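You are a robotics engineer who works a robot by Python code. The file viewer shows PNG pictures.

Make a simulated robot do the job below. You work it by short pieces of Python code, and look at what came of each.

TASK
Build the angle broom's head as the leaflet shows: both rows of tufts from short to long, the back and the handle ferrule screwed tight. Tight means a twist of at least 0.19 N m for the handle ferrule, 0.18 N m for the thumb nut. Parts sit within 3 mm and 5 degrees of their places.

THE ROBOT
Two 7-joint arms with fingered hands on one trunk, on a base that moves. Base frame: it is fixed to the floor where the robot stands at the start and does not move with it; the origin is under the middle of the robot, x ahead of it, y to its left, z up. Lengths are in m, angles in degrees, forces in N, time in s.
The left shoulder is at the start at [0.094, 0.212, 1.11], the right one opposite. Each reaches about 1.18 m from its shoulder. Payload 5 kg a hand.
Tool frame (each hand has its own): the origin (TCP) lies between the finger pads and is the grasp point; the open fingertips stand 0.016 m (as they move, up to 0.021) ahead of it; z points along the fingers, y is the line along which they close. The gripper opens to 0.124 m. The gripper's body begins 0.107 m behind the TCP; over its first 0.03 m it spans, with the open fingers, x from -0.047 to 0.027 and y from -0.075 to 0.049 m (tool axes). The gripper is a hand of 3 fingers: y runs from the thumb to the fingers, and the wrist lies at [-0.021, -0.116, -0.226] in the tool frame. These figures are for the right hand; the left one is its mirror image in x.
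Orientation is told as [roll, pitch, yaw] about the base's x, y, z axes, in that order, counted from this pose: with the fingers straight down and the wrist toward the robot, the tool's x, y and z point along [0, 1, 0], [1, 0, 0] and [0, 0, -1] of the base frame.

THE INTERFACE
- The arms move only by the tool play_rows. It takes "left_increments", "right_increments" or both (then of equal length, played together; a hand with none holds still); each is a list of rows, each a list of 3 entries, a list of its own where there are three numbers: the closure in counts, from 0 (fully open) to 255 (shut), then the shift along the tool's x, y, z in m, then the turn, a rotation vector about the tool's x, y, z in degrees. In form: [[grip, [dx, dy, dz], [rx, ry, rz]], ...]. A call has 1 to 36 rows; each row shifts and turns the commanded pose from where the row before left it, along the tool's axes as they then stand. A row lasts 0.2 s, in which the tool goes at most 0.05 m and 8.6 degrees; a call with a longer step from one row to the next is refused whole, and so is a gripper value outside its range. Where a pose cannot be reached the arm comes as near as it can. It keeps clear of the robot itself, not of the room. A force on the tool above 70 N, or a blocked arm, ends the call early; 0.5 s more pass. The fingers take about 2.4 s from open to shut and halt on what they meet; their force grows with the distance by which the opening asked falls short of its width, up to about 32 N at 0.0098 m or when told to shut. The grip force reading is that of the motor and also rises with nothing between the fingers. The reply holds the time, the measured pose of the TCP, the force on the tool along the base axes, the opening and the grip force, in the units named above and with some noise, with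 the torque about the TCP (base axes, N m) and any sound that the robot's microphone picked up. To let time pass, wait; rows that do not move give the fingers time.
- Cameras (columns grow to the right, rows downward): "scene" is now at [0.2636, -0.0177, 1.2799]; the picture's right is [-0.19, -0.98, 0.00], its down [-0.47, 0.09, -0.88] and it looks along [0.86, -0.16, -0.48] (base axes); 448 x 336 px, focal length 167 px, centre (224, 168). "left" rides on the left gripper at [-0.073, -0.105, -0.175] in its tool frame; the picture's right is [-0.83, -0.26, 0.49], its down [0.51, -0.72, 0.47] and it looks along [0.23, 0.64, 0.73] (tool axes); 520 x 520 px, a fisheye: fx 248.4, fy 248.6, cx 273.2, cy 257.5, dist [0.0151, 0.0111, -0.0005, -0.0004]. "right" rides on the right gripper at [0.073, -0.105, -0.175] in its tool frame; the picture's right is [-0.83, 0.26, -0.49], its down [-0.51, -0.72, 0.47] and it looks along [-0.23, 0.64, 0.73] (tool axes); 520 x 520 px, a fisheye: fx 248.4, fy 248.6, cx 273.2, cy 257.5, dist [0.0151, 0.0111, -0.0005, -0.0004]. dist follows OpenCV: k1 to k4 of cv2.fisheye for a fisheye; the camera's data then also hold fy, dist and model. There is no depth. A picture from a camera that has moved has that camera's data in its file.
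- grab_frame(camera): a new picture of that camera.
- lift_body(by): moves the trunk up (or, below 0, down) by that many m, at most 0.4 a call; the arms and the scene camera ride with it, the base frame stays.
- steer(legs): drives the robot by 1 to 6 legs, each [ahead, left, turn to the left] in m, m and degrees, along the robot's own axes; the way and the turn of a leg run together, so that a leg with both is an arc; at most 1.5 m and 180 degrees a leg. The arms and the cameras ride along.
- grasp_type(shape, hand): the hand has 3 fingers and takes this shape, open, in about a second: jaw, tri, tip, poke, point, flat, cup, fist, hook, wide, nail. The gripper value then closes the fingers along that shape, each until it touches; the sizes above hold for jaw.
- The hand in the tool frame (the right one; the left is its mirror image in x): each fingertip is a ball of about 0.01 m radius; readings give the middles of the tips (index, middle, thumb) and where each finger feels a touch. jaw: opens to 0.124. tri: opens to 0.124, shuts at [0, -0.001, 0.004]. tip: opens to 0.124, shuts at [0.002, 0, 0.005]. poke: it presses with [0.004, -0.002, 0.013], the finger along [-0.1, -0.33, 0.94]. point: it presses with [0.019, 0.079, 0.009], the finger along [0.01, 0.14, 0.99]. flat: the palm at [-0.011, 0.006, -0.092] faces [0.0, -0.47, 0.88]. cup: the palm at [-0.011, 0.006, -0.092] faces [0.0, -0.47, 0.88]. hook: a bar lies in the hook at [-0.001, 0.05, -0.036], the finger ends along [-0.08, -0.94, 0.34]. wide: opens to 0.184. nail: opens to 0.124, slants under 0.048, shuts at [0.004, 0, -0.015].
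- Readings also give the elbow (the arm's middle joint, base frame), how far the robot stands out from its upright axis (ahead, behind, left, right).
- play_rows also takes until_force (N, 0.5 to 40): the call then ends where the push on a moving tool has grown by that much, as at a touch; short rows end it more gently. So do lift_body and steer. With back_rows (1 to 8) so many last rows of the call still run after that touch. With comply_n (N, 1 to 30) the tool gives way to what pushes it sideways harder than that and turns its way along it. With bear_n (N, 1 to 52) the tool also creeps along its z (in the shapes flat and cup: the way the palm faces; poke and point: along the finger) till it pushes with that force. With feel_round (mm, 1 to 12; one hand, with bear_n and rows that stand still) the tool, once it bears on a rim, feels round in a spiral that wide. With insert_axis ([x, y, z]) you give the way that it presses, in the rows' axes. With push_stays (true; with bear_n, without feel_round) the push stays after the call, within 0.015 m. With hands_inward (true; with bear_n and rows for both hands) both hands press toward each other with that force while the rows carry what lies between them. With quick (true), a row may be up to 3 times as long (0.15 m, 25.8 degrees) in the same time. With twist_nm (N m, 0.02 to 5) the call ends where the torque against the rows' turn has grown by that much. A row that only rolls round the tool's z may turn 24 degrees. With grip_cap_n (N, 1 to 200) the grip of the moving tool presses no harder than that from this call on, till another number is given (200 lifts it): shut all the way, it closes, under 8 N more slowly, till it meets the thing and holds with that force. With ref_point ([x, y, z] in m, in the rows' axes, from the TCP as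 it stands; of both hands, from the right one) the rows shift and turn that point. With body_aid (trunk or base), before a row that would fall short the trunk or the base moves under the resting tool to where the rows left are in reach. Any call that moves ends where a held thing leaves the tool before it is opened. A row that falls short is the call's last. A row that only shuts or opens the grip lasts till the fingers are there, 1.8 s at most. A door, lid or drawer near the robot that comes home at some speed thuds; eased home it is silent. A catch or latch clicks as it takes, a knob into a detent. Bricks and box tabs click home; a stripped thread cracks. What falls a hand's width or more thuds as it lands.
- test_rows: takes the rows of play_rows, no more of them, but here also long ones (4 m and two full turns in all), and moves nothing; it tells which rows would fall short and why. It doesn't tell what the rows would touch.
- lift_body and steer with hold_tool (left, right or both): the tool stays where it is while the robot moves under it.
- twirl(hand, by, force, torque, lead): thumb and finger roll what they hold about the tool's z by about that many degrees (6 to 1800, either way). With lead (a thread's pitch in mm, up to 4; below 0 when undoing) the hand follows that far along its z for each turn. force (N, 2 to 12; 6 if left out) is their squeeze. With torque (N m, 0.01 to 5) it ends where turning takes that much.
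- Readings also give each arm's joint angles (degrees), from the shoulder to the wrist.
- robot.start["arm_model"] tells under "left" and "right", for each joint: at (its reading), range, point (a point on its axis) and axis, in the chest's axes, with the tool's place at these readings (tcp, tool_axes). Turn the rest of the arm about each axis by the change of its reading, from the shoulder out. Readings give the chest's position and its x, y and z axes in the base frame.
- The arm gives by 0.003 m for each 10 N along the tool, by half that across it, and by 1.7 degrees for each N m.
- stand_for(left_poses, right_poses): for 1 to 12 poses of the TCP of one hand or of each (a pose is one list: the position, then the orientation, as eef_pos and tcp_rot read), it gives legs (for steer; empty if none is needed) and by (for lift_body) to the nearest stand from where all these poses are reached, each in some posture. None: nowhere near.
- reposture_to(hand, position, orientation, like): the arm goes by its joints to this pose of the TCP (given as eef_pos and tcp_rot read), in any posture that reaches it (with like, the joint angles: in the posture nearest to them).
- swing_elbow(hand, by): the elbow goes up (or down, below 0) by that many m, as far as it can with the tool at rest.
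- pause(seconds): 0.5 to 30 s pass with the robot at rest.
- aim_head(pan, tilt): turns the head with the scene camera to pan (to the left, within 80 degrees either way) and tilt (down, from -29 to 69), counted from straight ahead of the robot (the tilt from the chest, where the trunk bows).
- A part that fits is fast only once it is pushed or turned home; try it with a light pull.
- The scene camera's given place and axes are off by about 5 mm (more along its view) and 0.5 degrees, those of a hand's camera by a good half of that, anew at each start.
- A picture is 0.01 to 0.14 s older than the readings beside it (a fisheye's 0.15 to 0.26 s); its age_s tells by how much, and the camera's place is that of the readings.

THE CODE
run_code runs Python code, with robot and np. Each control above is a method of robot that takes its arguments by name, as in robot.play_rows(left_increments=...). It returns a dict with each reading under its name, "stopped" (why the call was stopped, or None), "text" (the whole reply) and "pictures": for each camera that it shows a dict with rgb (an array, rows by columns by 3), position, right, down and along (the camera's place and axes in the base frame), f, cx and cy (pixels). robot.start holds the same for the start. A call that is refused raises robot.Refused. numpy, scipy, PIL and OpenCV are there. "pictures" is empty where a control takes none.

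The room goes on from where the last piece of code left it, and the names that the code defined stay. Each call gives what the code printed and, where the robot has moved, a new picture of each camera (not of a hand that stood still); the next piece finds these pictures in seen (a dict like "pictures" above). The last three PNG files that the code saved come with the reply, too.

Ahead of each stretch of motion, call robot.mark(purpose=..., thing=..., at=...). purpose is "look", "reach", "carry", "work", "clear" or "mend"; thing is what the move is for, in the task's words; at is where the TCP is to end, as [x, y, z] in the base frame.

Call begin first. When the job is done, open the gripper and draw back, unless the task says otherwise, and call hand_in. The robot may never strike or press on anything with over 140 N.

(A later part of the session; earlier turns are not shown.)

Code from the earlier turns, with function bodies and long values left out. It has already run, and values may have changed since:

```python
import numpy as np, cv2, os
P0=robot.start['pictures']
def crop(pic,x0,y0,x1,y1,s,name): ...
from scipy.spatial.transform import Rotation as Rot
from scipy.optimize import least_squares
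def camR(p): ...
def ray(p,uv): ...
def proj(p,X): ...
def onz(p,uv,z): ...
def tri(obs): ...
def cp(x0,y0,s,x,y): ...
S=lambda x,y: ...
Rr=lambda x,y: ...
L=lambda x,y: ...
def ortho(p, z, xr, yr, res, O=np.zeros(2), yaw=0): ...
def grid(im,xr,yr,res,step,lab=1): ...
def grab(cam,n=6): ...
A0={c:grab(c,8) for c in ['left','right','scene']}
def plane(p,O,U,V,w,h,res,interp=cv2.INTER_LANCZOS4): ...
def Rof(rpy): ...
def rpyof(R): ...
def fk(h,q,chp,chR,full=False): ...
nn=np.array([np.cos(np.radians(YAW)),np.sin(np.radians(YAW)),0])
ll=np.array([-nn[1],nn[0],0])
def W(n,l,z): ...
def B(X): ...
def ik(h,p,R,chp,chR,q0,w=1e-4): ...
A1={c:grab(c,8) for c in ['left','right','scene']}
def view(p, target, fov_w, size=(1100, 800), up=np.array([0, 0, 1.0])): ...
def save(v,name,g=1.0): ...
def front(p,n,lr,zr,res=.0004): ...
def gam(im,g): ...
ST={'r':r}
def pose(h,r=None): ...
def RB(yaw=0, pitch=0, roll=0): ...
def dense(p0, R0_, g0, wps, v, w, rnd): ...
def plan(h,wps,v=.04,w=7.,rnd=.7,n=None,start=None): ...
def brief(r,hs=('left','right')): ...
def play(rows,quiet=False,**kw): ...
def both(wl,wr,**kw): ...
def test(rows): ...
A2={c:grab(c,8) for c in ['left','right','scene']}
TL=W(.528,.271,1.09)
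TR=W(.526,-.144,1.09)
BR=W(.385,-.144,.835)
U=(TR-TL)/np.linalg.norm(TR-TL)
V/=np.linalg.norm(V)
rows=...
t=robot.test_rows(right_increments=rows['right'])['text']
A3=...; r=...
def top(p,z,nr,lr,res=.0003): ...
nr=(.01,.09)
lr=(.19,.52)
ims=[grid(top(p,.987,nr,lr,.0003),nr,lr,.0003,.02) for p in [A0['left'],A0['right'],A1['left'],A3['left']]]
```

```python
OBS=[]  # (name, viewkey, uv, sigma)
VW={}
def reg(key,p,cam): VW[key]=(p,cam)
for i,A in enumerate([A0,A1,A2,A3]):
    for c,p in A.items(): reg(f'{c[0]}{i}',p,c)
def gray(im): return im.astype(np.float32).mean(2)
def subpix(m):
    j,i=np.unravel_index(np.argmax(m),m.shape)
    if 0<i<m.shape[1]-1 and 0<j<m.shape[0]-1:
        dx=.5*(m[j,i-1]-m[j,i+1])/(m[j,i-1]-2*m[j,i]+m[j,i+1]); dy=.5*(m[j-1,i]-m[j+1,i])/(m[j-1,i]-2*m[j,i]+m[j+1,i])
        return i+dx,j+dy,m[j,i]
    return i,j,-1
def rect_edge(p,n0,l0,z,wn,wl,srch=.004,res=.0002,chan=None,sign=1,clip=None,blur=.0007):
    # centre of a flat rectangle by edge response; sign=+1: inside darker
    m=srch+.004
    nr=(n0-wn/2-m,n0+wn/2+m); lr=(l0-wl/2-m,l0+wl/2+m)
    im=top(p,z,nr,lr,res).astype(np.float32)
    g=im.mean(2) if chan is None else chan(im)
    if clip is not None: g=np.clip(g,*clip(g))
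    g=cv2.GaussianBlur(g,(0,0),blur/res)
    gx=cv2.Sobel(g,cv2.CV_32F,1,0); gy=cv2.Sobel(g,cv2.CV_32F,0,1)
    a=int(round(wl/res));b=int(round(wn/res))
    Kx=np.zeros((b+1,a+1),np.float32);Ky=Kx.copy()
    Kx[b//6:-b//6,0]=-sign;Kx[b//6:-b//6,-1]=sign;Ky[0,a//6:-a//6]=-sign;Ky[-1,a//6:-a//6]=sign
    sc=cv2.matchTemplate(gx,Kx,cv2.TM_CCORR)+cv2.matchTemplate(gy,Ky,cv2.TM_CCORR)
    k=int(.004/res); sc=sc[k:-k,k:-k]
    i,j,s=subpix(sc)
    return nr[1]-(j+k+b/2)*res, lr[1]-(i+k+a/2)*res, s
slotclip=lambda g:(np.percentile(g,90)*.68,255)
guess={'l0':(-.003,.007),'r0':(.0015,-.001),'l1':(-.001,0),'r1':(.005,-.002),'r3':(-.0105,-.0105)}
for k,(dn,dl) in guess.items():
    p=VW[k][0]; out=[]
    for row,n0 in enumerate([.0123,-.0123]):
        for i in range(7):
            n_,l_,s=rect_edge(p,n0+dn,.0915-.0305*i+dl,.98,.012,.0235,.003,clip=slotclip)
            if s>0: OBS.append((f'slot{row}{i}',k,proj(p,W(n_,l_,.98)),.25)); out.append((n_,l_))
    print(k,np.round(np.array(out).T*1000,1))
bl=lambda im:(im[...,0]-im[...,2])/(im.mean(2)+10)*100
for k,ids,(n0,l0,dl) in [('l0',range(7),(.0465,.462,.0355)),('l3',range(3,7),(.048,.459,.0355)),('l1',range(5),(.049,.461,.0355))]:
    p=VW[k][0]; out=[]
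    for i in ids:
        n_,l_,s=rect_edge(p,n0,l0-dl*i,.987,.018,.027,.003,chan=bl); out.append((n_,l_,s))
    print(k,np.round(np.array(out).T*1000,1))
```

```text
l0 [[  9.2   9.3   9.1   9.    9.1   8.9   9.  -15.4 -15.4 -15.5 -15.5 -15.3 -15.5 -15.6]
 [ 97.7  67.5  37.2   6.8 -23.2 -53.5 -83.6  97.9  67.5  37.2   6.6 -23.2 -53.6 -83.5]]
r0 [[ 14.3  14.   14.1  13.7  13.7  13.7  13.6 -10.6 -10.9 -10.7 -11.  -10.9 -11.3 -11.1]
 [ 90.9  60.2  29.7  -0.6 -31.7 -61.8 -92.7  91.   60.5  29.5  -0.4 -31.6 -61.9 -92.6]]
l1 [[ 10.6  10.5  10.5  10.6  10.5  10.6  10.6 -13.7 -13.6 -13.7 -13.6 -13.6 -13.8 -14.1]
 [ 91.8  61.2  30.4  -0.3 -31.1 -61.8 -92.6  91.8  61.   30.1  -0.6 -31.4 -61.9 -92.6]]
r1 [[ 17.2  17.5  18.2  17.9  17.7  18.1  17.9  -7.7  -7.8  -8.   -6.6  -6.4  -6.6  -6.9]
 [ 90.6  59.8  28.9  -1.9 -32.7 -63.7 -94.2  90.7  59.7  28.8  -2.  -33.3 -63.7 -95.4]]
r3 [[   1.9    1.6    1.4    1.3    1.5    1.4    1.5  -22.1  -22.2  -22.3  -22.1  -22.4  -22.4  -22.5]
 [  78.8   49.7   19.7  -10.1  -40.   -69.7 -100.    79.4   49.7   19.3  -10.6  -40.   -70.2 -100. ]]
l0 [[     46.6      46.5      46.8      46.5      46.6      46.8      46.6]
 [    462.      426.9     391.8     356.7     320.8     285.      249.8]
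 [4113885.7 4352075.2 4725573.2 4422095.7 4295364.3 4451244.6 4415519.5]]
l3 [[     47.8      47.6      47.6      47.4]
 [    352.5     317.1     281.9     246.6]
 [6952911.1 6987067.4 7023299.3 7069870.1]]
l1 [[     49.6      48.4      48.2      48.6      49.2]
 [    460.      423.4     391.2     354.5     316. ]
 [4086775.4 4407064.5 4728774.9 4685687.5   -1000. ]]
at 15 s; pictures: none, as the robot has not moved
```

```python
for k,ids,(n0,l0,dl) in [('l0',range(7),(.0465,.462,.0355)),('l3',range(3,7),(.048,.459,.0355))]:
    p=VW[k][0]
    for i in ids:
        n_,l_,s=rect_edge(p,n0,l0-dl*i,.987,.018,.027,.003,chan=bl); OBS.append((f'g{i}',k,proj(p,W(n_,l_,.987)),.35))
res=.0008
O=TL-.03*U-.03*V
def lf(k): return plane(VW[k][0],O,U,V,.48,.35,res)
ref=lf('r2'); refg=cv2.GaussianBlur(gray(ref),(0,0),1.8)
# panel centres in the earlier 0.3 mm picture
cent=[(560,90),(560,310),(900,310),(1230,310),(230,600),(560,590),(900,600),(1230,600),(640,860),(220,900)]
for k in ['l0','r0','l1','r1','l2','r3','r2','s0','s1']:
    g=cv2.GaussianBlur(gray(lf(k)),(0,0),1.0); out=[]
    for ci,(x,y) in enumerate(cent):
        cx=int((x*.0003+.02)/res); cy=int((y*.0003+.02)/res); a,b=(50,34) if ci else (60,16); s=22
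        T=refg[cy-b:cy+b+1,cx-a:cx+a+1]; y0=max(cy-b-s,0);x0=max(cx-a-s,0)
        m=cv2.matchTemplate(g[y0:cy+b+s+1,x0:cx+a+s+1],T,cv2.TM_CCOEFF_NORMED)
        i,j,sc=subpix(m); out.append((round(i+x0+a-cx,1),round(j+y0+b-cy,1),round(float(sc),2)))
        if sc>.8: OBS.append((f'leaf{ci}',k,proj(VW[k][0],O+(i+x0+a)*res*U+(j+y0+b)*res*V),.4))
    print(k,[tuple(map(float,o)) for o in out])
MNT={c:np.zeros(6) for c in ['left','right','scene']}
def fix(p,cam,m=None,d=None):
    m=MNT[cam] if m is None else m
    if d is not None: m=m+d
    R=camR(p); q=dict(p); q['position']=p['position']+R@m[:3]; R2=R@Rot.from_rotvec(m[3:]).as_matrix()
    q['right'],q['down'],q['along']=R2.T; return q
def BA(extra=None,verbose=True):
    names=sorted({o[0] for o in OBS}); names=[n for n in names if len({o[1] for o in OBS if o[0]==n})>=2]
    ob=[o for o in OBS if o[0] in names]; vk=sorted({o[1] for o in ob})
    X0=np.array([tri([(fix(*VW[o[1]]),o[2]) for o in ob if o[0]==n])[0] for n in names])
    by={k:([names.index(o[0]) for o in ob if o[1]==k],np.array([o[2] for o in ob if o[1]==k]),np.array([o[3] for o in ob if o[1]==k])) for k in vk}
    cams=['left','right','scene']; sg={'left':[.003]*3+[.005]*3,'right':[.003]*3+[.005]*3,'scene':[.005,.005,.008]+[.009]*3}
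    sv=np.array([.0003]*3+[.001]*3)
    def un(x): return x[:18].reshape(3,6),x[18:18+6*len(vk)].reshape(-1,6),x[18+6*len(vk):].reshape(-1,3)
    def f(x):
        m,d,X=un(x); out=[]
        for j,k in enumerate(vk):
            p,c=VW[k]; idx,uv,s=by[k]
            out.append(((proj(fix(p,c,m[cams.index(c)],d[j]),X[idx])-uv)/s[:,None]).ravel())
        out.append((m/np.array([sg[c] for c in cams])).ravel()); out.append((d/sv).ravel())
        if extra: out.append(extra(dict(zip(cams,m)),dict(zip(names,X))))
        return np.concatenate(out)
    x0=np.concatenate([np.array([MNT[c] for c in cams]).ravel(),np.zeros(6*len(vk)),X0.ravel()])
    s=least_squares(f,x0,loss='soft_l1',x_scale=.001,max_nfev=40)
    m,d,X=un(s.x); cov=np.linalg.inv(s.jac.T@s.jac); sd=np.sqrt(np.diag(cov))
    for i,c in enumerate(cams):
        MNT[c]=m[i].copy(); print(c,(m[i][:3]*1000).round(1),np.degrees(m[i][3:]).round(2),'sd',(sd[6*i:6*i+3]*1000).round(1),np.degrees(sd[6*i+3:6*i+6]).round(2))
    if verbose:
      for j,k in enumerate(vk):
        p,c=VW[k]; idx,uv,s_=by[k]; e=proj(fix(p,c,None,d[j]),X[idx])-uv; e0=proj(fix(p,c),X[idx])-uv
        print(k,len(idx),'rms',np.sqrt((e**2).mean()).round(2),'without view noise',np.sqrt((e0**2).mean()).round(2),(d[j][:3]*1000).round(1),np.degrees(d[j][3:]).round(2))
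    return dict(zip(names,X))
PT=BA()
for n,X in PT.items(): print(n,(B(X)*1000).round(1))
```

```text
l0 [(-5.9, 7.4, 0.94), (-5.3, 7.5, 0.97), (-5.4, 7.9, 0.96), (-5.6, 8.2, 0.96), (-4.6, 7.1, 0.98), (-3.8, 7.6, 0.96), (-4.1, 7.8, 0.96), (-4.5, 8.1, 0.96), (-2.8, 7.6, 0.98), (-3.4, 8.4, 0.98)]
r0 [(-2.0, -2.9, 0.95), (-2.0, -3.2, 0.98), (-2.8, -3.0, 0.98), (-3.1, -2.8, 0.98), (-1.9, -3.9, 0.99), (-2.4, -3.6, 0.97), (-2.8, -3.7, 0.98), (-3.4, -3.4, 0.98), (-2.5, -4.7, 0.98), (-1.3, -4.4, 0.99)]
l1 [(-2.7, 2.7, 0.97), (-1.7, 3.2, 0.92), (-1.9, 3.5, 0.99), (-1.3, 3.8, 0.99), (22.0, 11.0, -1.0), (-0.2, 4.2, 0.86), (-1.7, 4.1, 0.98), (-1.3, 4.3, 0.98), (-1.9, 4.3, 0.99), (-2.5, 5.2, 0.99)]
r1 [(-0.8, -7.1, 0.97), (-1.3, -7.1, 0.99), (-2.1, -6.8, 0.98), (-2.3, -6.4, 0.98), (-1.8, -7.8, 0.99), (-1.9, -7.4, 0.98), (-2.4, -7.1, 0.98), (-3.5, -6.9, 0.98), (-2.9, -8.1, 0.99), (-1.9, -8.4, 0.99)]
l2 [(-2.1, 8.4, 0.98), (-1.6, 8.1, 0.98), (-1.3, 8.8, 0.98), (-1.7, 9.2, 0.97), (-0.8, 7.5, 0.99), (-0.5, 8.1, 0.98), (-0.5, 8.2, 0.98), (-0.4, 8.7, 0.98), (0.5, 7.8, 0.99), (-0.2, 8.1, 0.99)]
r3 [(-6.7, 5.2, 0.94), (-7.6, 5.0, 0.98), (-7.3, 5.3, 0.98), (-7.1, 5.4, 0.98), (-9.1, 4.6, 0.98), (-8.5, 4.7, 0.98), (-8.0, 4.7, 0.98), (-10.4, 3.2, 0.65), (-9.8, 4.0, 0.99), (-10.2, 4.3, 0.99)]
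r2 [(0.0, -0.0, 0.97), (0.0, -0.0, 0.99), (0.0, -0.0, 0.99), (0.0, -0.0, 0.99), (0.0, -0.0, 0.99), (-0.0, -0.0, 0.99), (-0.0, -0.0, 0.99), (-0.0, -0.0, 0.99), (0.0, -0.0, 0.99), (-0.0, 0.1, 1.0)]
s0 [(-3.7, -3.7, 0.72), (-0.8, -3.1, 0.93), (-1.6, -6.4, 0.95), (-1.9, -5.8, 0.94), (0.2, -3.0, 0.96), (0.4, -5.3, 0.94), (-0.0, -6.8, 0.95), (-1.2, -8.1, 0.95), (2.3, -7.2, 0.96), (3.2, -5.4, 0.97)]
s1 [(-22.0, 22.0, -1.0), (0.3, -0.8, 0.52), (0.8, -3.7, 0.95), (0.2, -3.8, 0.94), (3.8, 0.0, 0.8), (5.8, -1.4, 0.87), (2.3, -3.8, 0.95), (2.0, -4.7, 0.96), (4.2, -3.2, 0.95), (5.6, -1.6, 0.98)]
left [0.4 0.8 1.5] [ 0.56  0.35 -0.41] sd [1.8 1.8 2.2] [0.12 0.13 0.12]
right [ 3.2  2.7 -3.3] [-0.18  0.24 -0.38] sd [1.6 1.5 2.2] [0.08 0.08 0.12]
scene [ 1.1  1.  -4.5] [-0.19  0.14  0.29] sd [4.5 4.6 4.3] [0.27 0.26 0.24]
l0 28 rms 0.08 without view noise 0.22 [ 0.  -0.1  0. ] [0.04 0.04 0.01]
l1 23 rms 0.14 without view noise 0.59 [-0.1  0.1  0.2] [-0.16 -0.08  0.  ]
l2 10 rms 0.11 without view noise 0.36 [-0.  -0.1 -0.1] [ 0.08  0.01 -0.02]
l3 4 rms 0.04 without view noise 0.19 [ 0.1  0.1 -0. ] [-0.02  0.02  0.  ]
r0 24 rms 0.08 without view noise 0.12 [ 0.   0.2 -0.1] [-0.01 -0.   -0.01]
r1 24 rms 0.2 without view noise 0.52 [-0.1  0.4  0.1] [-0.03 -0.03 -0.09]
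r2 10 rms 0.13 without view noise 0.22 [-0.1 -0.2  0.1] [ 0.02 -0.01  0.  ]
r3 23 rms 0.11 without view noise 0.48 [ 0.3 -0.3 -0.2] [0.01 0.06 0.11]
s0 9 rms 0.09 without view noise 0.13 [0. 0. 0.] [-0.01  0.03  0.  ]
s1 7 rms 0.12 without view noise 0.15 [-0. -0. -0.] [ 0.01 -0.02  0.  ]
g3 [ 51.7 350.9 979.9]
g4 [ 50.8 314.6 982.1]
g5 [ 49.6 278.9 985.3]
g6 [ 49.2 243.6 985.8]
leaf0 [ 515.8  112.5 1075.8]
leaf1 [ 482.7  112.1 1018.1]
leaf2 [ 482.     9.9 1018.9]
leaf3 [ 481.4  -89.  1019.6]
leaf4 [439.6 209.5 943.2]
leaf5 [440.3 111.3 946. ]
leaf6 [439.2   9.6 944.4]
leaf7 [438.8 -89.2 945. ]
leaf8 [400.1  87.1 877.3]
leaf9 [394.7 211.5 865.9]
slot00 [ 12.7  87.6 975.7]
slot01 [ 12.5  56.8 976. ]
slot02 [ 12.6  25.8 976.2]
slot03 [ 12.6  -5.1 976.4]
slot04 [ 12.6 -36.2 976.6]
slot05 [ 12.6 -67.1 976.8]
slot06 [ 12.7 -98.3 976.9]
slot10 [-12.1  87.8 975.6]
slot11 [-12.2  56.8 975.8]
slot12 [-12.1  25.6 975.9]
slot13 [-11.9  -5.3 976.2]
slot14 [-12.  -36.4 976.4]
slot15 [-12.  -67.3 976.5]
slot16 [-12.1 -98.4 976.6]
at 15 s; pictures: none, as the robot has not moved
```

```python
def toolcam(h):
    s=1 if h=='right' else -1
    p=P0[h]; t,R=pose(h,robot.start)
    q=dict(p); q['position']=R.T@(p['position']-t)
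    for k in ['right','down','along']: q[k]=R.T@p[k]
    return q
for h in ['left','right']: print({k:v for k,v in toolcam(h).items() if k in('position','right','down','along')})
def draw(v,X,col=(255,0,0),r=2):
    for u in np.atleast_2d(proj(v,np.array(X))): cv2.circle(v['rgb'],(int(round(u[0]*16)),int(round(u[1]*16))),r*16,col,-1,cv2.LINE_AA,4)
def poly(v,X,col=(255,0,0),closed=True):
    u=(proj(v,np.array(X))*16).round().astype(np.int32); cv2.polylines(v['rgb'],[u],closed,col,1,cv2.LINE_AA,4)
def ball(v,c,rad,col=(255,0,0)):
    d=c-v['position']; d/=np.linalg.norm(d); a=np.cross(d,[.3,.5,.1]);a/=np.linalg.norm(a);b=np.cross(d,a); t=np.linspace(0,2*np.pi,40)[:,None]
    poly(v,c+rad*(a*np.cos(t)+b*np.sin(t)),col)
ims=[]
for h,A in [('left',A1),('right',A1)]:
    tc=toolcam(h); tc['rgb']=A[h]['rgb']; tf=fix(tc,h); tips=np.array(robot.start[h+'_fingertips']); row=[]
    for c in [(tips[0]+tips[1])/2,tips[2]]:
        v=view(tf,c,.08,(500,450),up=np.array([0,0,-1.])); v['rgb']=gam(v['rgb'],.7)
        for t in tips:
            ball(v,t,.01,(0,255,0))
            X=tf['position']+ray(tf,proj(tc,t))*np.linalg.norm(t-tf['position']); ball(v,X,.01,(255,0,0))
        row.append(v['rgb'])
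    ims.append(np.hstack(row))
save(np.vstack(ims),'a.png')
```

```text
{'position': array([-0.0726, -0.1049, -0.1758]), 'right': array([-0.8308, -0.2584,  0.4932]), 'down': array([ 0.5052, -0.722 ,  0.4728]), 'along': array([0.2338, 0.642 , 0.7303])}
{'position': array([ 0.0714, -0.105 , -0.1749]), 'right': array([-0.8296,  0.2609, -0.4937]), 'down': array([-0.5075, -0.7211,  0.4717]), 'along': array([-0.233 ,  0.6419,  0.7305])}
at 15 s; pictures: a.png
```

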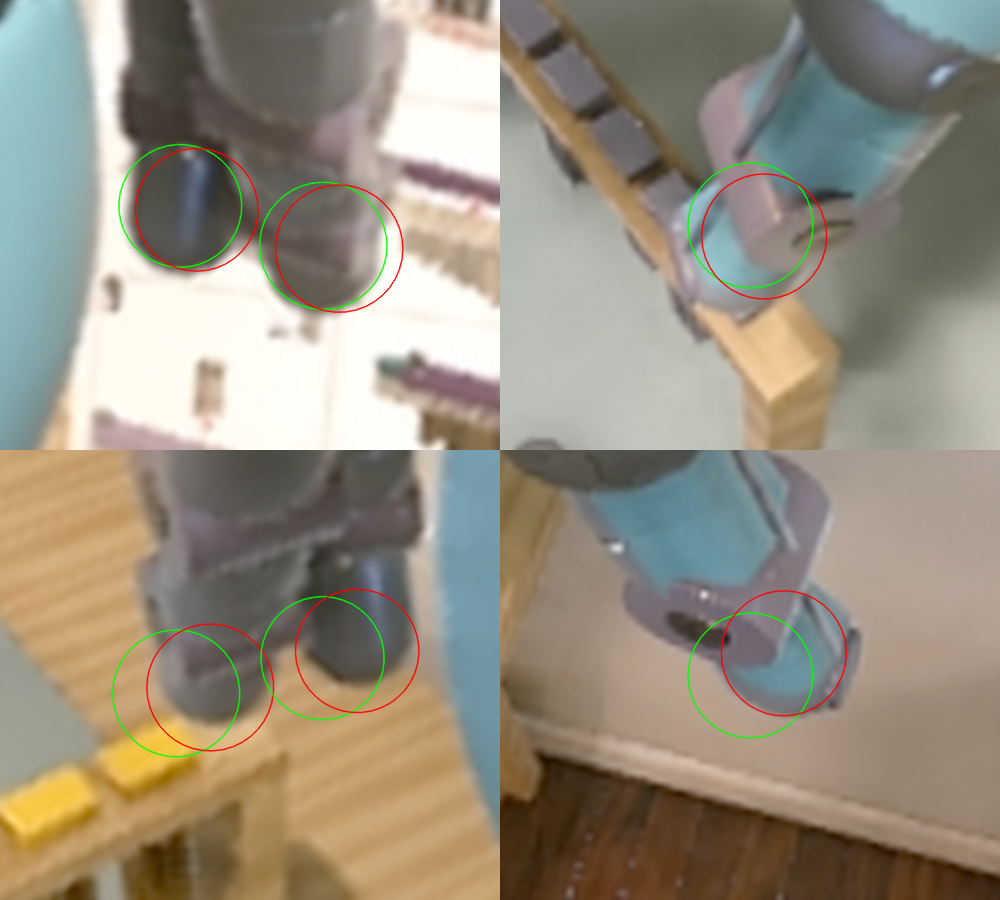

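```python
for h in ['left','right']:
    p=A3[h]; t,R=pose(h); print(h,R.T@(p['position']-t),R.T@p['right'],R.T@p['along'])
    rr=ST['r']; a,b=fk(h,rr[h+'_joint angles'],np.array(rr['chest position']),np.array(rr['chest axes']).T); print('  fk diff',a-t,rpyof(b)-np.array(rr[h+'_tcp_rot']))
def mirror(im):
    M=np.array([[-1,0,2*273.2],[0,1,0]],np.float32); return cv2.warpAffine(im,M,(540,520),flags=cv2.INTER_CUBIC)
Lm=mirror(A1['left']['rgb']); Rm=np.pad(A1['right']['rgb'],((0,0),(0,20),(0,0)))
def z(im): return cv2.resize(gam(im[170:450,220:530],.7),None,fx=2.5,fy=2.5,interpolation=cv2.INTER_CUBIC)
save(np.hstack([z(Lm),z(Rm)]),'a.png')
# median over views isolates the hand
def edges(ims):
    gs=[]
    for im in ims:
        g=cv2.GaussianBlur(np.log(im.astype(np.float32).mean(2)+15),(0,0),.8)
        gs.append(np.hypot(cv2.Sobel(g,cv2.CV_32F,1,0),cv2.Sobel(g,cv2.CV_32F,0,1)))
    return np.exp(np.mean(np.log(np.array(gs)+.02),0))
EL=edges([mirror(A['left']['rgb']) for A in [A0,A1,A2]]); ER=edges([np.pad(A['right']['rgb'],((0,0),(0,20),(0,0))) for A in [A0,A1,A2,A3]])
e=np.stack([EL,ER,ER],-1); e=(np.clip(e/0.8,0,1)*255).astype(np.uint8); save(cv2.resize(e[170:450,220:530],None,fx=3.5,fy=3.5,interpolation=cv2.INTER_CUBIC),'b.png')
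for nm,(x,y,a) in {'tips':(297,247,20),'thumbtip':(255,383,22),'thumbjoint':(297,350,20),'knuckle':(368,268,30),'fingerbase':(338,200,18),'screw':(491,309,10)}.items():
    T=ER[y-a:y+a+1,x-a:x+a+1]; s=14; m=cv2.matchTemplate(EL[y-a-s:y+a+s+1,x-a-s:x+a+s+1],T,cv2.TM_CCOEFF_NORMED); i,j,sc=subpix(m); print(nm,round(i-s,2),round(j-s,2),round(sc,2))
```

```text
left [-0.0733 -0.1054 -0.1768] [-0.8291 -0.2628  0.4936] [0.233  0.6401 0.7322]
  fk diff [-0.0009 -0.0004  0.    ] [ 0.0657  0.0109 -0.0701]
right [ 0.0727 -0.1049 -0.1747] [-0.8297  0.2638 -0.492 ] [-0.2317  0.6391  0.7335]
  fk diff [ 0.      0.0009 -0.0006] [-0.0759  0.0108  0.0562]
tips -1.9 5.66 0.77
thumbtip -3.11 6.93 0.69
thumbjoint -5.28 8.13 0.83
knuckle -6.1 11.66 0.82
fingerbase -4.68 8.26 0.87
screw 1.19 -11.52 0.72
at 15 s; pictures: a.png, b.png
```

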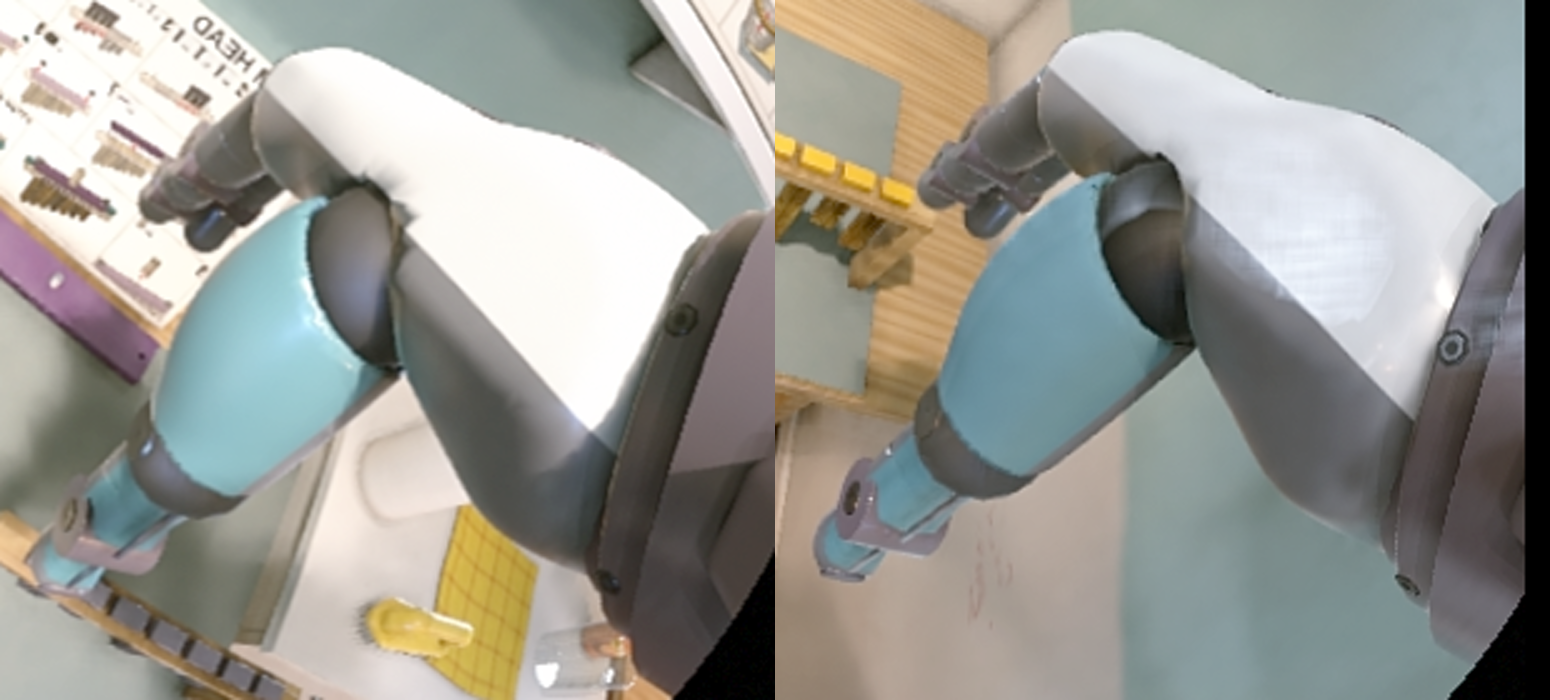

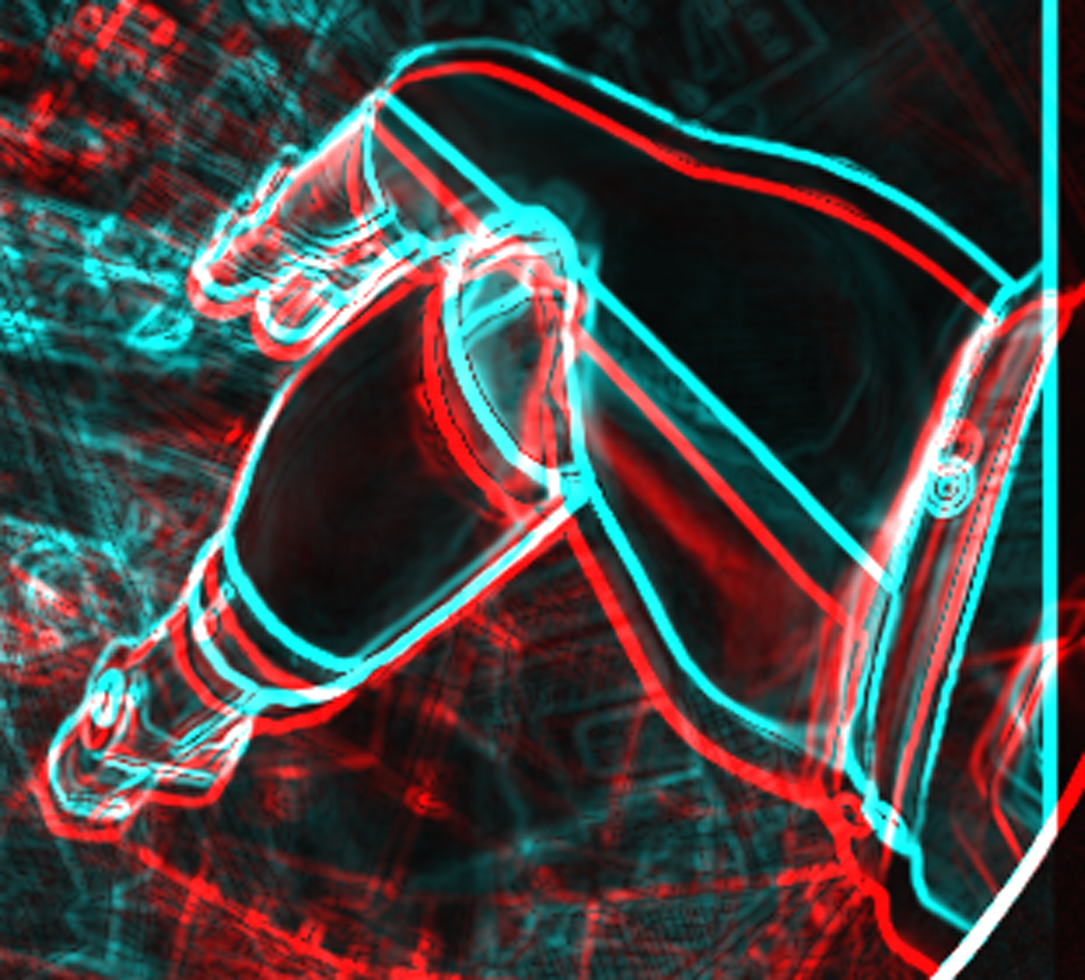

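```python
rd={'l0':([0.7059,0.0802,1.2168],[0,.1,-.1]),'l1':([0.86,-0.1468,1.2158],[0,.1,-.1]),'l2':(W(0.0524,0.3555,1.0685),[0,-.3,12.4]),'l3':(W(0.0523,0.3558,1.0688),[0,-.3,12.4]),
'r0':([0.5763,-0.5002,1.1813],[.1,0,0]),'r1':([0.7293,-0.7275,1.1817],[.1,0,0]),'r2':(W(0.2512,-0.0515,0.9785),[-.1,.1,-12.5]),'r3':(W(-0.1304,-0.2577,0.9678),[.1,-.3,57.1])}
Rm_={}
for k,(t,o) in rd.items():
    p=VW[k][0]; R=Rof(o); Rc=R.T@camR(p); Rm_.setdefault(k[0],Rc)
    print(k,(R.T@(p['position']-np.array(t))*1000).round(1),np.degrees(Rot.from_matrix(Rc@Rm_[k[0]].T).as_rotvec()).round(2))
print(P0['left']['position'],A0['left']['position'],P0['left']['along'],A0['left']['along'])
```

```text
l0 [ -72.6 -104.9 -175.8] [0. 0. 0.]
l1 [ -72.4 -104.5 -176.8] [ 0.06 -0.06  0.05]
l2 [ -73.3 -105.5 -176.7] [0.2  0.11 0.19]
l3 [ -73.3 -105.4 -176.8] [0.2  0.1  0.18]
r0 [  71.4 -105.  -174.9] [0. 0. 0.]
r1 [  71.5 -103.3 -176.7] [0.12 0.1  0.03]
r2 [  72.1 -104.9 -175.2] [0.03 0.03 0.01]
r3 [  72.6 -104.8 -174.7] [ 0.24  0.05 -0.06]
[0.6012 0.0078 1.3928] [0.6012 0.0078 1.3928] [ 0.6411  0.2327 -0.7314] [ 0.6411  0.2327 -0.7314]
at 15 s; pictures: none, as the robot has not moved
```

```python
sgn={'left':-1,'right':1}
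def nominal(h):
    s=sgn[h]; Rc=np.array([[-.830,s*.260,-s*.4932],[-s*.506,-.7215,.4724],[-s*.2333,.642,.7304]]).T
    u,_,vt=np.linalg.svd(Rc); return np.array([s*.0726,-.105,-.175]),u@vt
def camfrom(h,t,R,p):
    c,Rc=nominal(h); q=dict(p); q['position']=np.array(t)+R@c; q['right'],q['down'],q['along']=(R@Rc).T; return q
TC={h:camfrom(h,np.zeros(3),np.eye(3),P0[h]) for h in sgn}
mir={'tips':((297,247),(-1.9,5.66),.245),'thumbtip':((255,383),(-3.11,6.93),.185),'thumbjoint':((297,350),(-5.28,8.13),.14),'knuckle':((368,268),(-6.1,11.66),.105),'fingerbase':((338,200),(-4.68,8.26),.17)}
def extra(m,X):
    out=[]
    cr=fix(TC['right'],'right',m['right']); cl=fix(TC['left'],'left',m['left'])
    for k,(uv,d,dep) in mir.items():
        P=cr['position']+ray(cr,uv)*dep; P=P*[-1,1,1]; u=proj(cl,P); u[0]=2*273.2-u[0]
        out+=list((u-np.array(uv)-np.array(d))/(.6 if k in('tips','thumbtip') else 1.3))
    # middle fingertip ball as seen by the right camera
    out+=list((proj(cr,[-.016,.0719,.0048])-TIPUV)/1.3)
    zs=np.array([X[k][2] for k in X if k.startswith('slot')]); out+=list((zs-zs.mean())/.0004)
    zs=np.array([X[k][2] for k in X if k[0]=='g']); out+=list((zs-zs.mean())/.0004)
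    return np.array(out)
tf=fix(dict(toolcam('right'),rgb=A1['right']['rgb']),'right'); tips=np.array(robot.start['right_fingertips'])
v=view(tf,(tips[0]+tips[1])/2,.08,(500,450),up=np.array([0,0,-1.])); TIPUV=proj(tf,tf['position']+ray(v,(362,171))); print(TIPUV,proj(TC['right'],tips[1]))
VWg=dict(VW)
print('given camera poses'); PT=BA(extra); MG={k:v.copy() for k,v in MNT.items()}
for n in ['slot00','slot06','slot10','g3','g6']: print(n,(B(PT[n])*1000).round(1))
for k,(t,o) in rd.items(): VW[k]=(camfrom(VWg[k][1],t,Rof(o),VWg[k][0]),VWg[k][1])
print('from readings'); PT2=BA(extra); MR={k:v.copy() for k,v in MNT.items()}
for n in ['slot00','slot06','slot10','g3','g6']: print(n,(B(PT2[n])*1000).round(1))
```

```text
[304.8605 256.6192] [301.8112 259.5344]
given camera poses
left [-2.4 -0.3  2.4] [ 0.3   0.26 -0.03] sd [1.2 1.3 2. ] [0.12 0.11 0.08]
right [-1.   3.1 -0. ] [-0.15  0.05 -0.1 ] sd [1.1 1.2 1.9] [0.1  0.09 0.1 ]
scene [-0.   1.4 -3.7] [-0.36  0.01  0.43] sd [4.3 4.8 4.2] [0.27 0.24 0.24]
l0 28 rms 0.09 without view noise 0.17 [0. 0. 0.] [0.04 0.02 0.02]
l1 23 rms 0.15 without view noise 0.65 [0.2 0.1 1. ] [-0.2   0.01  0.01]
l2 10 rms 0.09 without view noise 0.27 [-0.1 -0.1 -0. ] [ 0.03 -0.02 -0.04]
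l3 4 rms 0.05 without view noise 0.09 [ 0.  0. -0.] [-0.01  0.01 -0.  ]
r0 24 rms 0.12 without view noise 0.21 [ 0.1  0.2 -0.1] [-0.03  0.01 -0.02]
r1 24 rms 0.17 without view noise 0.96 [-0.1  1.3  0.1] [-0.12 -0.02 -0.09]
r2 10 rms 0.11 without view noise 0.38 [-0.1 -0.3  0. ] [ 0.05 -0.02  0.01]
r3 23 rms 0.1 without view noise 1.37 [ 1.5 -0.9 -0.2] [0.06 0.18 0.13]
s0 9 rms 0.08 without view noise 0.09 [ 0.  0. -0.] [-0.01  0.01  0.  ]
s1 7 rms 0.11 without view noise 0.11 [-0. -0. -0.] [ 0.01 -0.01  0.  ]
slot00 [ 14.1  91.3 972.8]
slot06 [ 13.7 -95.1 972.9]
slot10 [-10.8  91.5 972.8]
g3 [ 53.8 355.1 979.2]
g6 [ 53.2 246.1 979.2]
from readings
left [-2.1 -0.6  1.6] [0.25 0.18 0.02] sd [1.2 1.2 1.8] [0.12 0.11 0.08]
right [-0.9  2.8 -0.1] [-0.24 -0.02 -0.09] sd [1.1 1.2 1.7] [0.09 0.08 0.08]
scene [-0.2  1.4 -3.7] [-0.37 -0.01  0.46] sd [4.3 4.8 4.1] [0.27 0.24 0.24]
l0 28 rms 0.09 without view noise 0.39 [-0.2 -0.1  0.1] [ 0.09 -0.05 -0.03]
l1 23 rms 0.13 without view noise 0.47 [0.  0.1 0.9] [-0.13 -0.02  0.  ]
l2 10 rms 0.1 without view noise 0.33 [ 0.1 -0.  -0.1] [0.03 0.06 0.03]
l3 4 rms 0.06 without view noise 0.23 [ 0.1  0.1 -0.1] [-0.01  0.02 -0.  ]
r0 24 rms 0.12 without view noise 0.26 [ 0.2  0.5 -0.1] [-0.02  0.04 -0.03]
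r1 24 rms 0.17 without view noise 0.51 [-0.1  0.5  0. ] [-0.11 -0.03 -0.03]
r2 10 rms 0.11 without view noise 0.47 [-0.1 -0.4 -0. ] [ 0.07 -0.03  0.  ]
r3 23 rms 0.11 without view noise 0.58 [ 0.4 -1.1 -0.1] [0.01 0.05 0.07]
s0 9 rms 0.08 without view noise 0.08 [ 0.  0. -0.] [-0.01  0.    0.  ]
s1 7 rms 0.11 without view noise 0.11 [-0. -0. -0.] [ 0. -0.  0.]
slot00 [ 13.9  91.9 972.9]
slot06 [ 13.4 -94.1 972.9]
slot10 [-11.   92.2 972.9]
g3 [ 53.9 355.3 978.8]
g6 [ 53.5 246.5 978.8]
at 15 s; pictures: none, as the robot has not moved
```

```python
for c in MNT: MNT[c]=(MG[c]+MR[c])/2
def shot(cam,n=4,key=None):
    p=grab(cam,n)
    if cam!='scene':
        t,R=pose(cam); q=camfrom(cam,t,R,p)
        q['position']=(q['position']+p['position'])/2
        M=camR(q)+camR(p); u,_,vt=np.linalg.svd(M); q['right'],q['down'],q['along']=(u@vt).T; p=q
    if key: reg(key,p,cam)
    return fix(p,cam)
def tipsW(h,r=None):
    r=r or ST['r']; t,R=pose(h,r); return t+np.array(r[h+'_fingertips'])@R.T
robot.mark(purpose='reach',thing='grey tuft 1 (shortest)',at=W(.0538,.359,.965).tolist())
r=robot.grasp_type(shape='nail',hand='left'); ST['r']=r; print(r['left_fingertips'],r['left_grip_width'])
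r=play({'left':plan('left',[(W(.0538,.359,1.0),RB(),190)])})
print(r['left_fingertips']); print(B(tipsW('left')))
pl=shot('left',6); pr=shot('right',6)
v=view(pl,W(.054,.355,.99),.11,(900,700))
for t in tipsW('left'): ball(v,t,.01,(0,255,0))
def rect(n,l,z,wn,wl): return [W(n+a*wn/2,l+b*wl/2,z) for a,b in[(1,1),(1,-1),(-1,-1),(-1,1)]]
for i in range(7): poly(v,rect(.0538,.3552-.0363*(i-3),.979,.0185,.0275))
save(v,'a.png',.8)
v=view(pr,W(.054,.355,1.0),.16,(900,700))
for t in tipsW('left'): ball(v,t,.01,(0,255,0))
save(v,'b.png',.8)
```

```text
[[0.0005, 0.0708, 0.0032], [0.0128, -0.0035, -0.0554], [0.0001, -0.0721, 0.0015]] 0.1164
t 19.4 stopped: None
left B [0.053  0.3555 1.0024] rot [0.0, 0.2, 12.4] F [0.7, 0.6, -0.2] M [0.01, -0.01, -0.01] w 0.0312 ff 0.0 elb [-0.23  0.79  1.19] q [83, 64, -65, 128, 44, -84, 72]
  > left joints allow a turn about the tool's z of: [240.0, -90.0]
[[-0.0039, 0.0256, -0.015], [0.0134, -0.0043, -0.0575], [-0.0034, -0.0261, -0.0168]]
[[0.0786 0.3516 1.0173]
 [0.0489 0.3689 1.0599]
 [0.0269 0.3521 1.0193]]
at 19 s; pictures: scene, left, a.png, b.png
```

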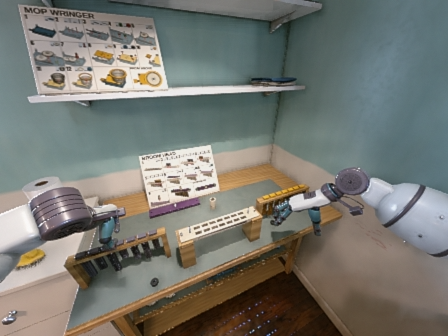

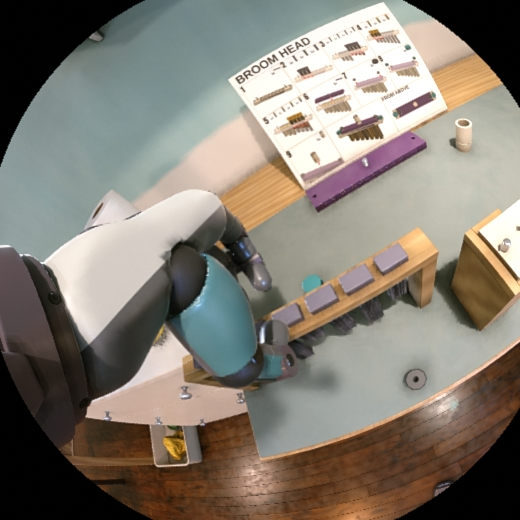

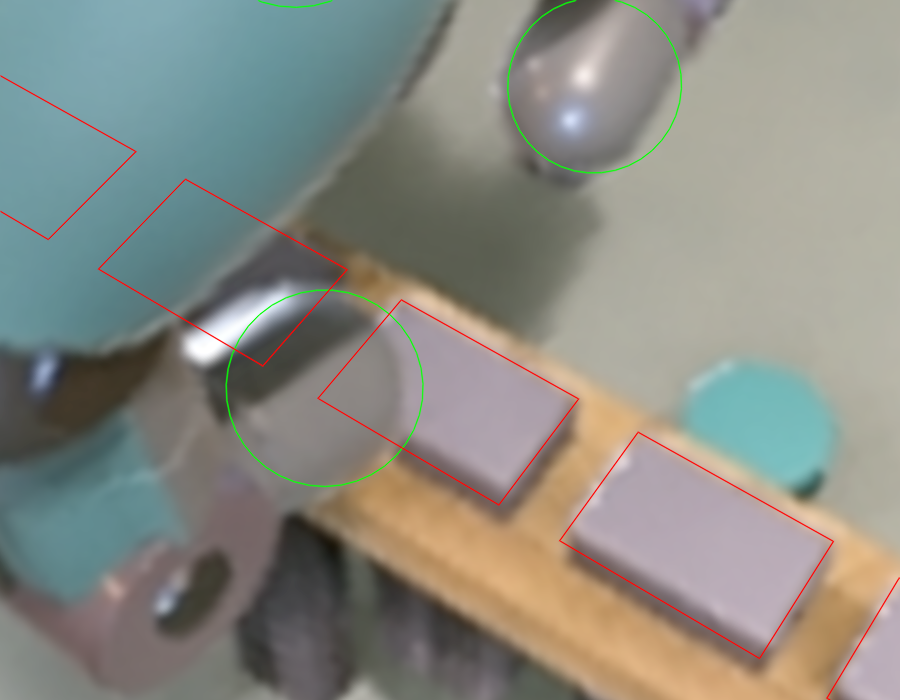

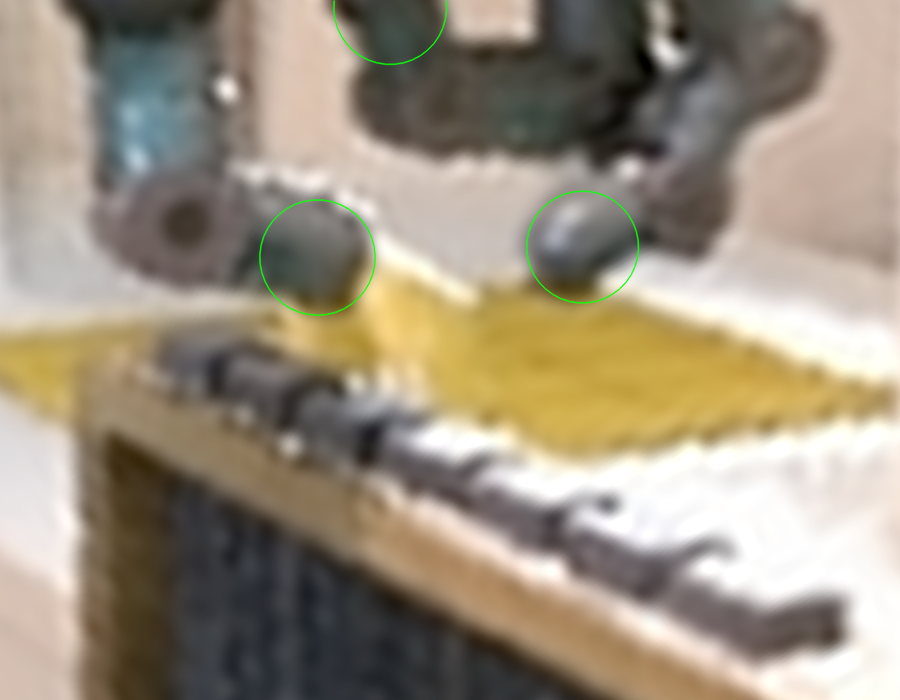

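```python
reg('l4',fix(pl,'left',-MNT['left']),'left')
nr=(.02,.09);lr=(.20,.38)
save(np.vstack([grid(top(pl,.979,nr,lr,.00015),nr,lr,.00015,.01),grid(top(pl,.973,nr,lr,.00015),nr,lr,.00015,.01)]),'a.png')
print(B(pl['position']))
for i in range(4,7): print(np.round(rect_edge(pl,.0538,.3552-.0363*(i-3),.979,.018,.028,.003,chan=bl),4))
```

```text
[-0.0492  0.2852  1.1777]
[   0.053     0.3187 7067.082 ]
[   0.0529    0.2826 7496.9102]
[   0.0528    0.2463 7427.8496]
at 19 s; pictures: a.png
```

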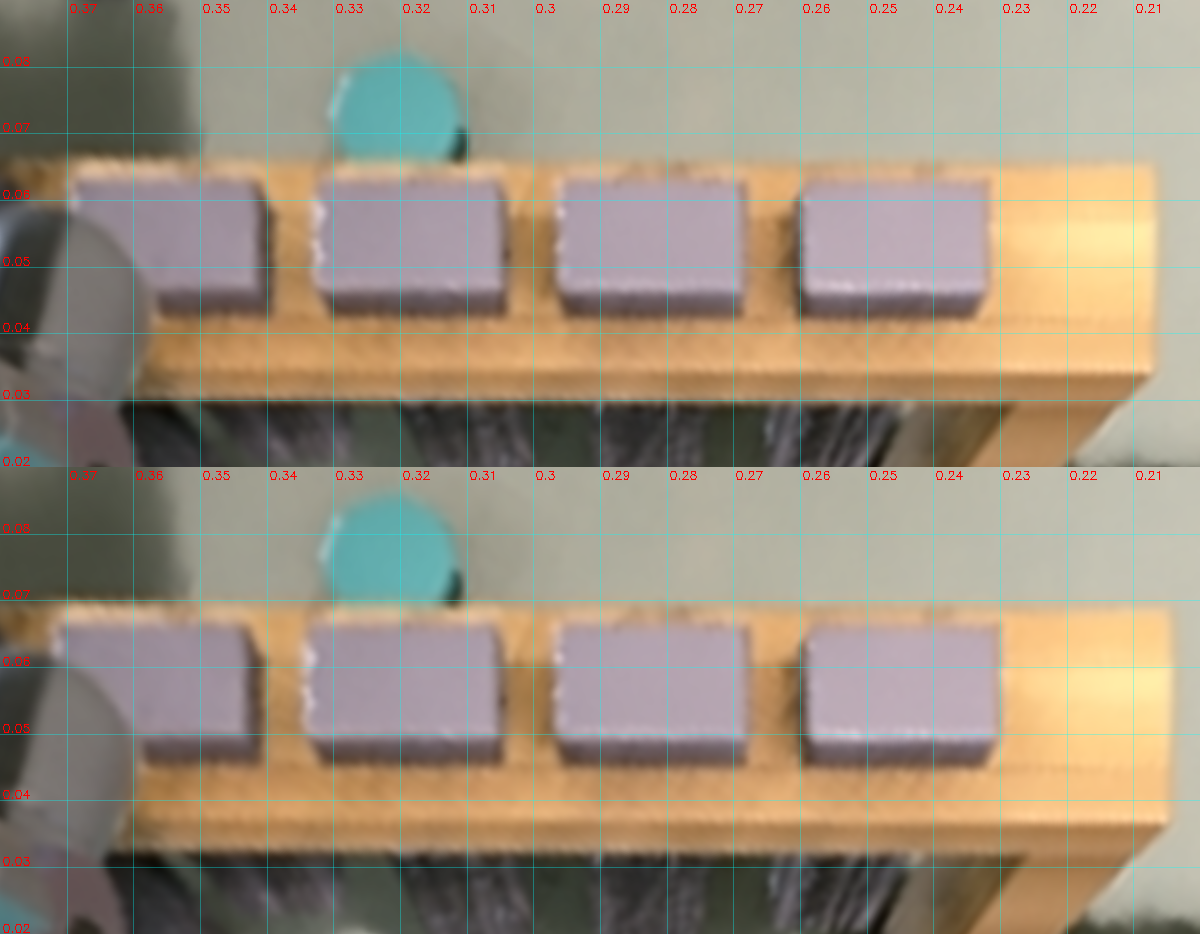

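```python
r=play({'left':plan('left',[(W(.0543,.3587,.985),RB(),203),(W(.0543,.3587,.972),RB(),203)],v=.012,rnd=.5)})
print(r['left_fingertips'],B(tipsW('left')))
r=play({'left':[[203,[0,0,.003],[0,0,0]]]*5},until_force=3)
print(r['left_fingertips'],B(tipsW('left')))
pl=shot('left',4); v=view(pl,W(.054,.355,.975),.09,(900,700)); save(v,'a.png',.8)
```

```text
t 20.7 stopped: None
left B [0.0531 0.3593 0.9711] rot [0.0, 0.2, 12.4] F [1.1, 0.2, -0.2] M [-0.01, -0.01, -0.01] w 0.025 ff 0.0 elb [-0.23  0.79  1.18] q [80, 65, -66, 127, 41, -82, 73]
  > left joints allow a turn about the tool's z of: [240.0, -90.0]
[[-0.0049, 0.0235, -0.0142], [0.0134, -0.0043, -0.0575], [-0.0024, -0.0243, -0.0155]] [[0.0766 0.3544 0.9852]
 [0.049  0.3727 1.0286]
 [0.0288 0.3569 0.9867]]
t 22.3 stopped: stopped in row 5 (left hand): the force on the tool changed by as much as was asked; the commanded pose now lies on the row's line, as far along as the tool got
left B [0.0549 0.3609 0.9616] rot [0.0, 0.2, 12.5] F [1.1, 0.1, -0.6] M [0.0, 0.01, -0.01] w 0.0269 ff 0.1 elb [-0.24  0.79  1.17] q [79, 65, -66, 126, 40, -81, 73]
  > left_touch: [[-0.0046, 0.0157, -0.0097], -, [-0.0025, -0.0158, -0.0096]]
  > left joints allow a turn about the tool's z of: [240.0, -90.0]
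  > stopped in row 5 (left hand): the force on the tool changed by as much as was asked; the commanded pose now lies on the row's line, as far along as the tool got
[[-0.0046, 0.0241, -0.0141], [0.0134, -0.0043, -0.0575], [-0.0024, -0.0243, -0.0155]] [[0.079  0.3564 0.9756]
 [0.0508 0.3743 1.0191]
 [0.0306 0.3585 0.9772]]
at 22 s; pictures: scene, left, a.png
```

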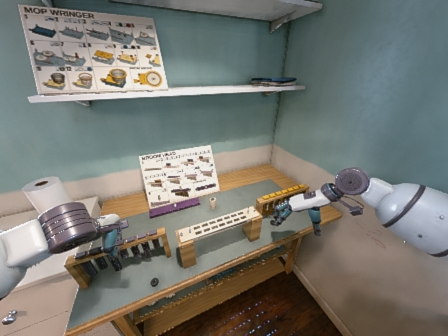

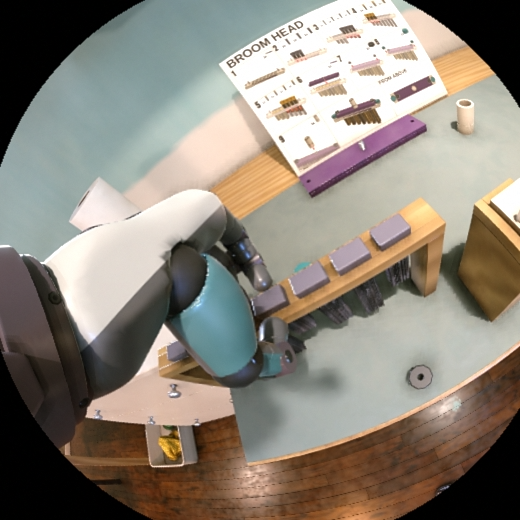

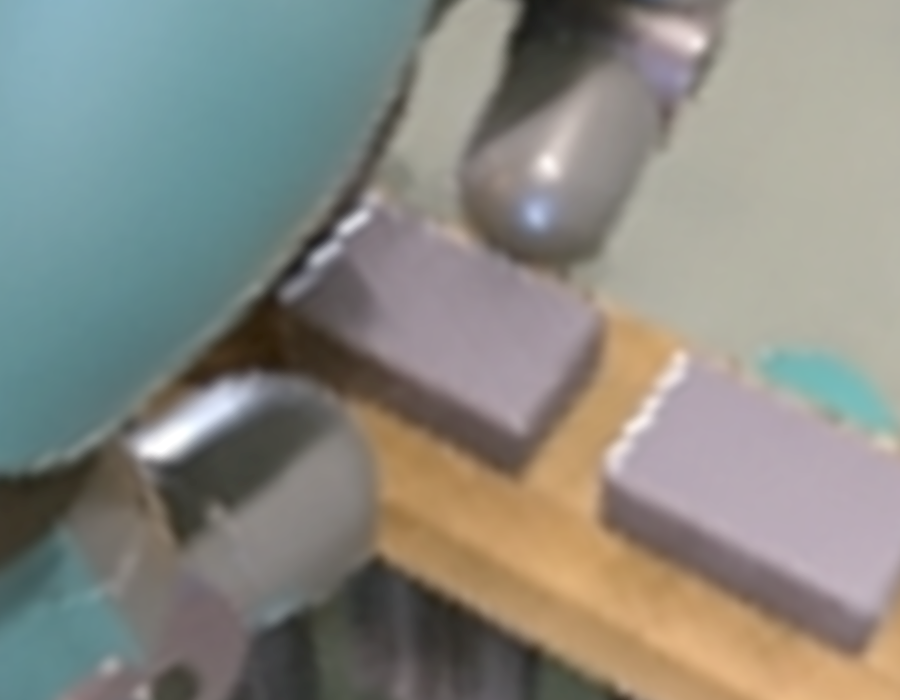

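```python
robot.mark(purpose='mend',thing='grey tuft 1 (shortest)',at=W(.055,.359,.967).tolist())
r=play({'left':[[203,[-.001,0,-.005],[0,0,0]],[203,[-.001,0,-.005],[0,0,0]],[214,[0,0,0],[0,0,0]]]})
print(r['left_fingertips'],B(tipsW('left')))
r=play({'left':[[214,[0,0,.002],[0,0,0]]]*5},until_force=3)
print(r['left_fingertips'],B(tipsW('left')))
pl=shot('left',4); v=view(pl,W(.054,.355,.975),.09,(900,700)); save(v,'a.png',.8)
```

```text
t 24.1 stopped: None
left B [0.0526 0.3572 0.9713] rot [0.0, 0.2, 12.4] F [0.7, 0.1, -0.2] M [-0.03, -0.01, 0.01] w 0.0188 ff 0.0 elb [-0.24  0.79  1.18] q [80, 64, -65, 127, 41, -82, 73]
  > left joints allow a turn about the tool's z of: [240.0, -90.0]
[[-0.0049, 0.0189, -0.0142], [0.0134, -0.0043, -0.0575], [-0.0025, -0.0199, -0.0166]] [[0.0716 0.3523 0.9854]
 [0.0485 0.3706 1.0288]
 [0.0328 0.3547 0.988 ]]
t 25.6 stopped: stopped in row 5 (left hand): the force on the tool changed by as much as was asked; the commanded pose now lies on the row's line, as far along as the tool got
left B [0.0533 0.357  0.9685] rot [-0.1, 0.1, 12.4] F [0.9, -0.2, 2.6] M [-0.04, -0.02, 0.01] w 0.0189 ff 0.1 elb [-0.24  0.78  1.17] q [79, 64, -65, 127, 41, -82, 73]
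  > left_touch: [[-0.0103, 0.0141, -0.0042], -, -]
  > left joints allow a turn about the tool's z of: [240.0, -90.0]
  > stopped in row 5 (left hand): the force on the tool changed by as much as was asked; the commanded pose now lies on the row's line, as far along as the tool got
[[-0.0049, 0.0189, -0.0142], [0.0134, -0.0043, -0.0575], [-0.0023, -0.0208, -0.0155]] [[0.0722 0.3521 0.9827]
 [0.0491 0.3705 1.026 ]
 [0.0325 0.3547 0.984 ]]
at 26 s; pictures: scene, left, a.png
```

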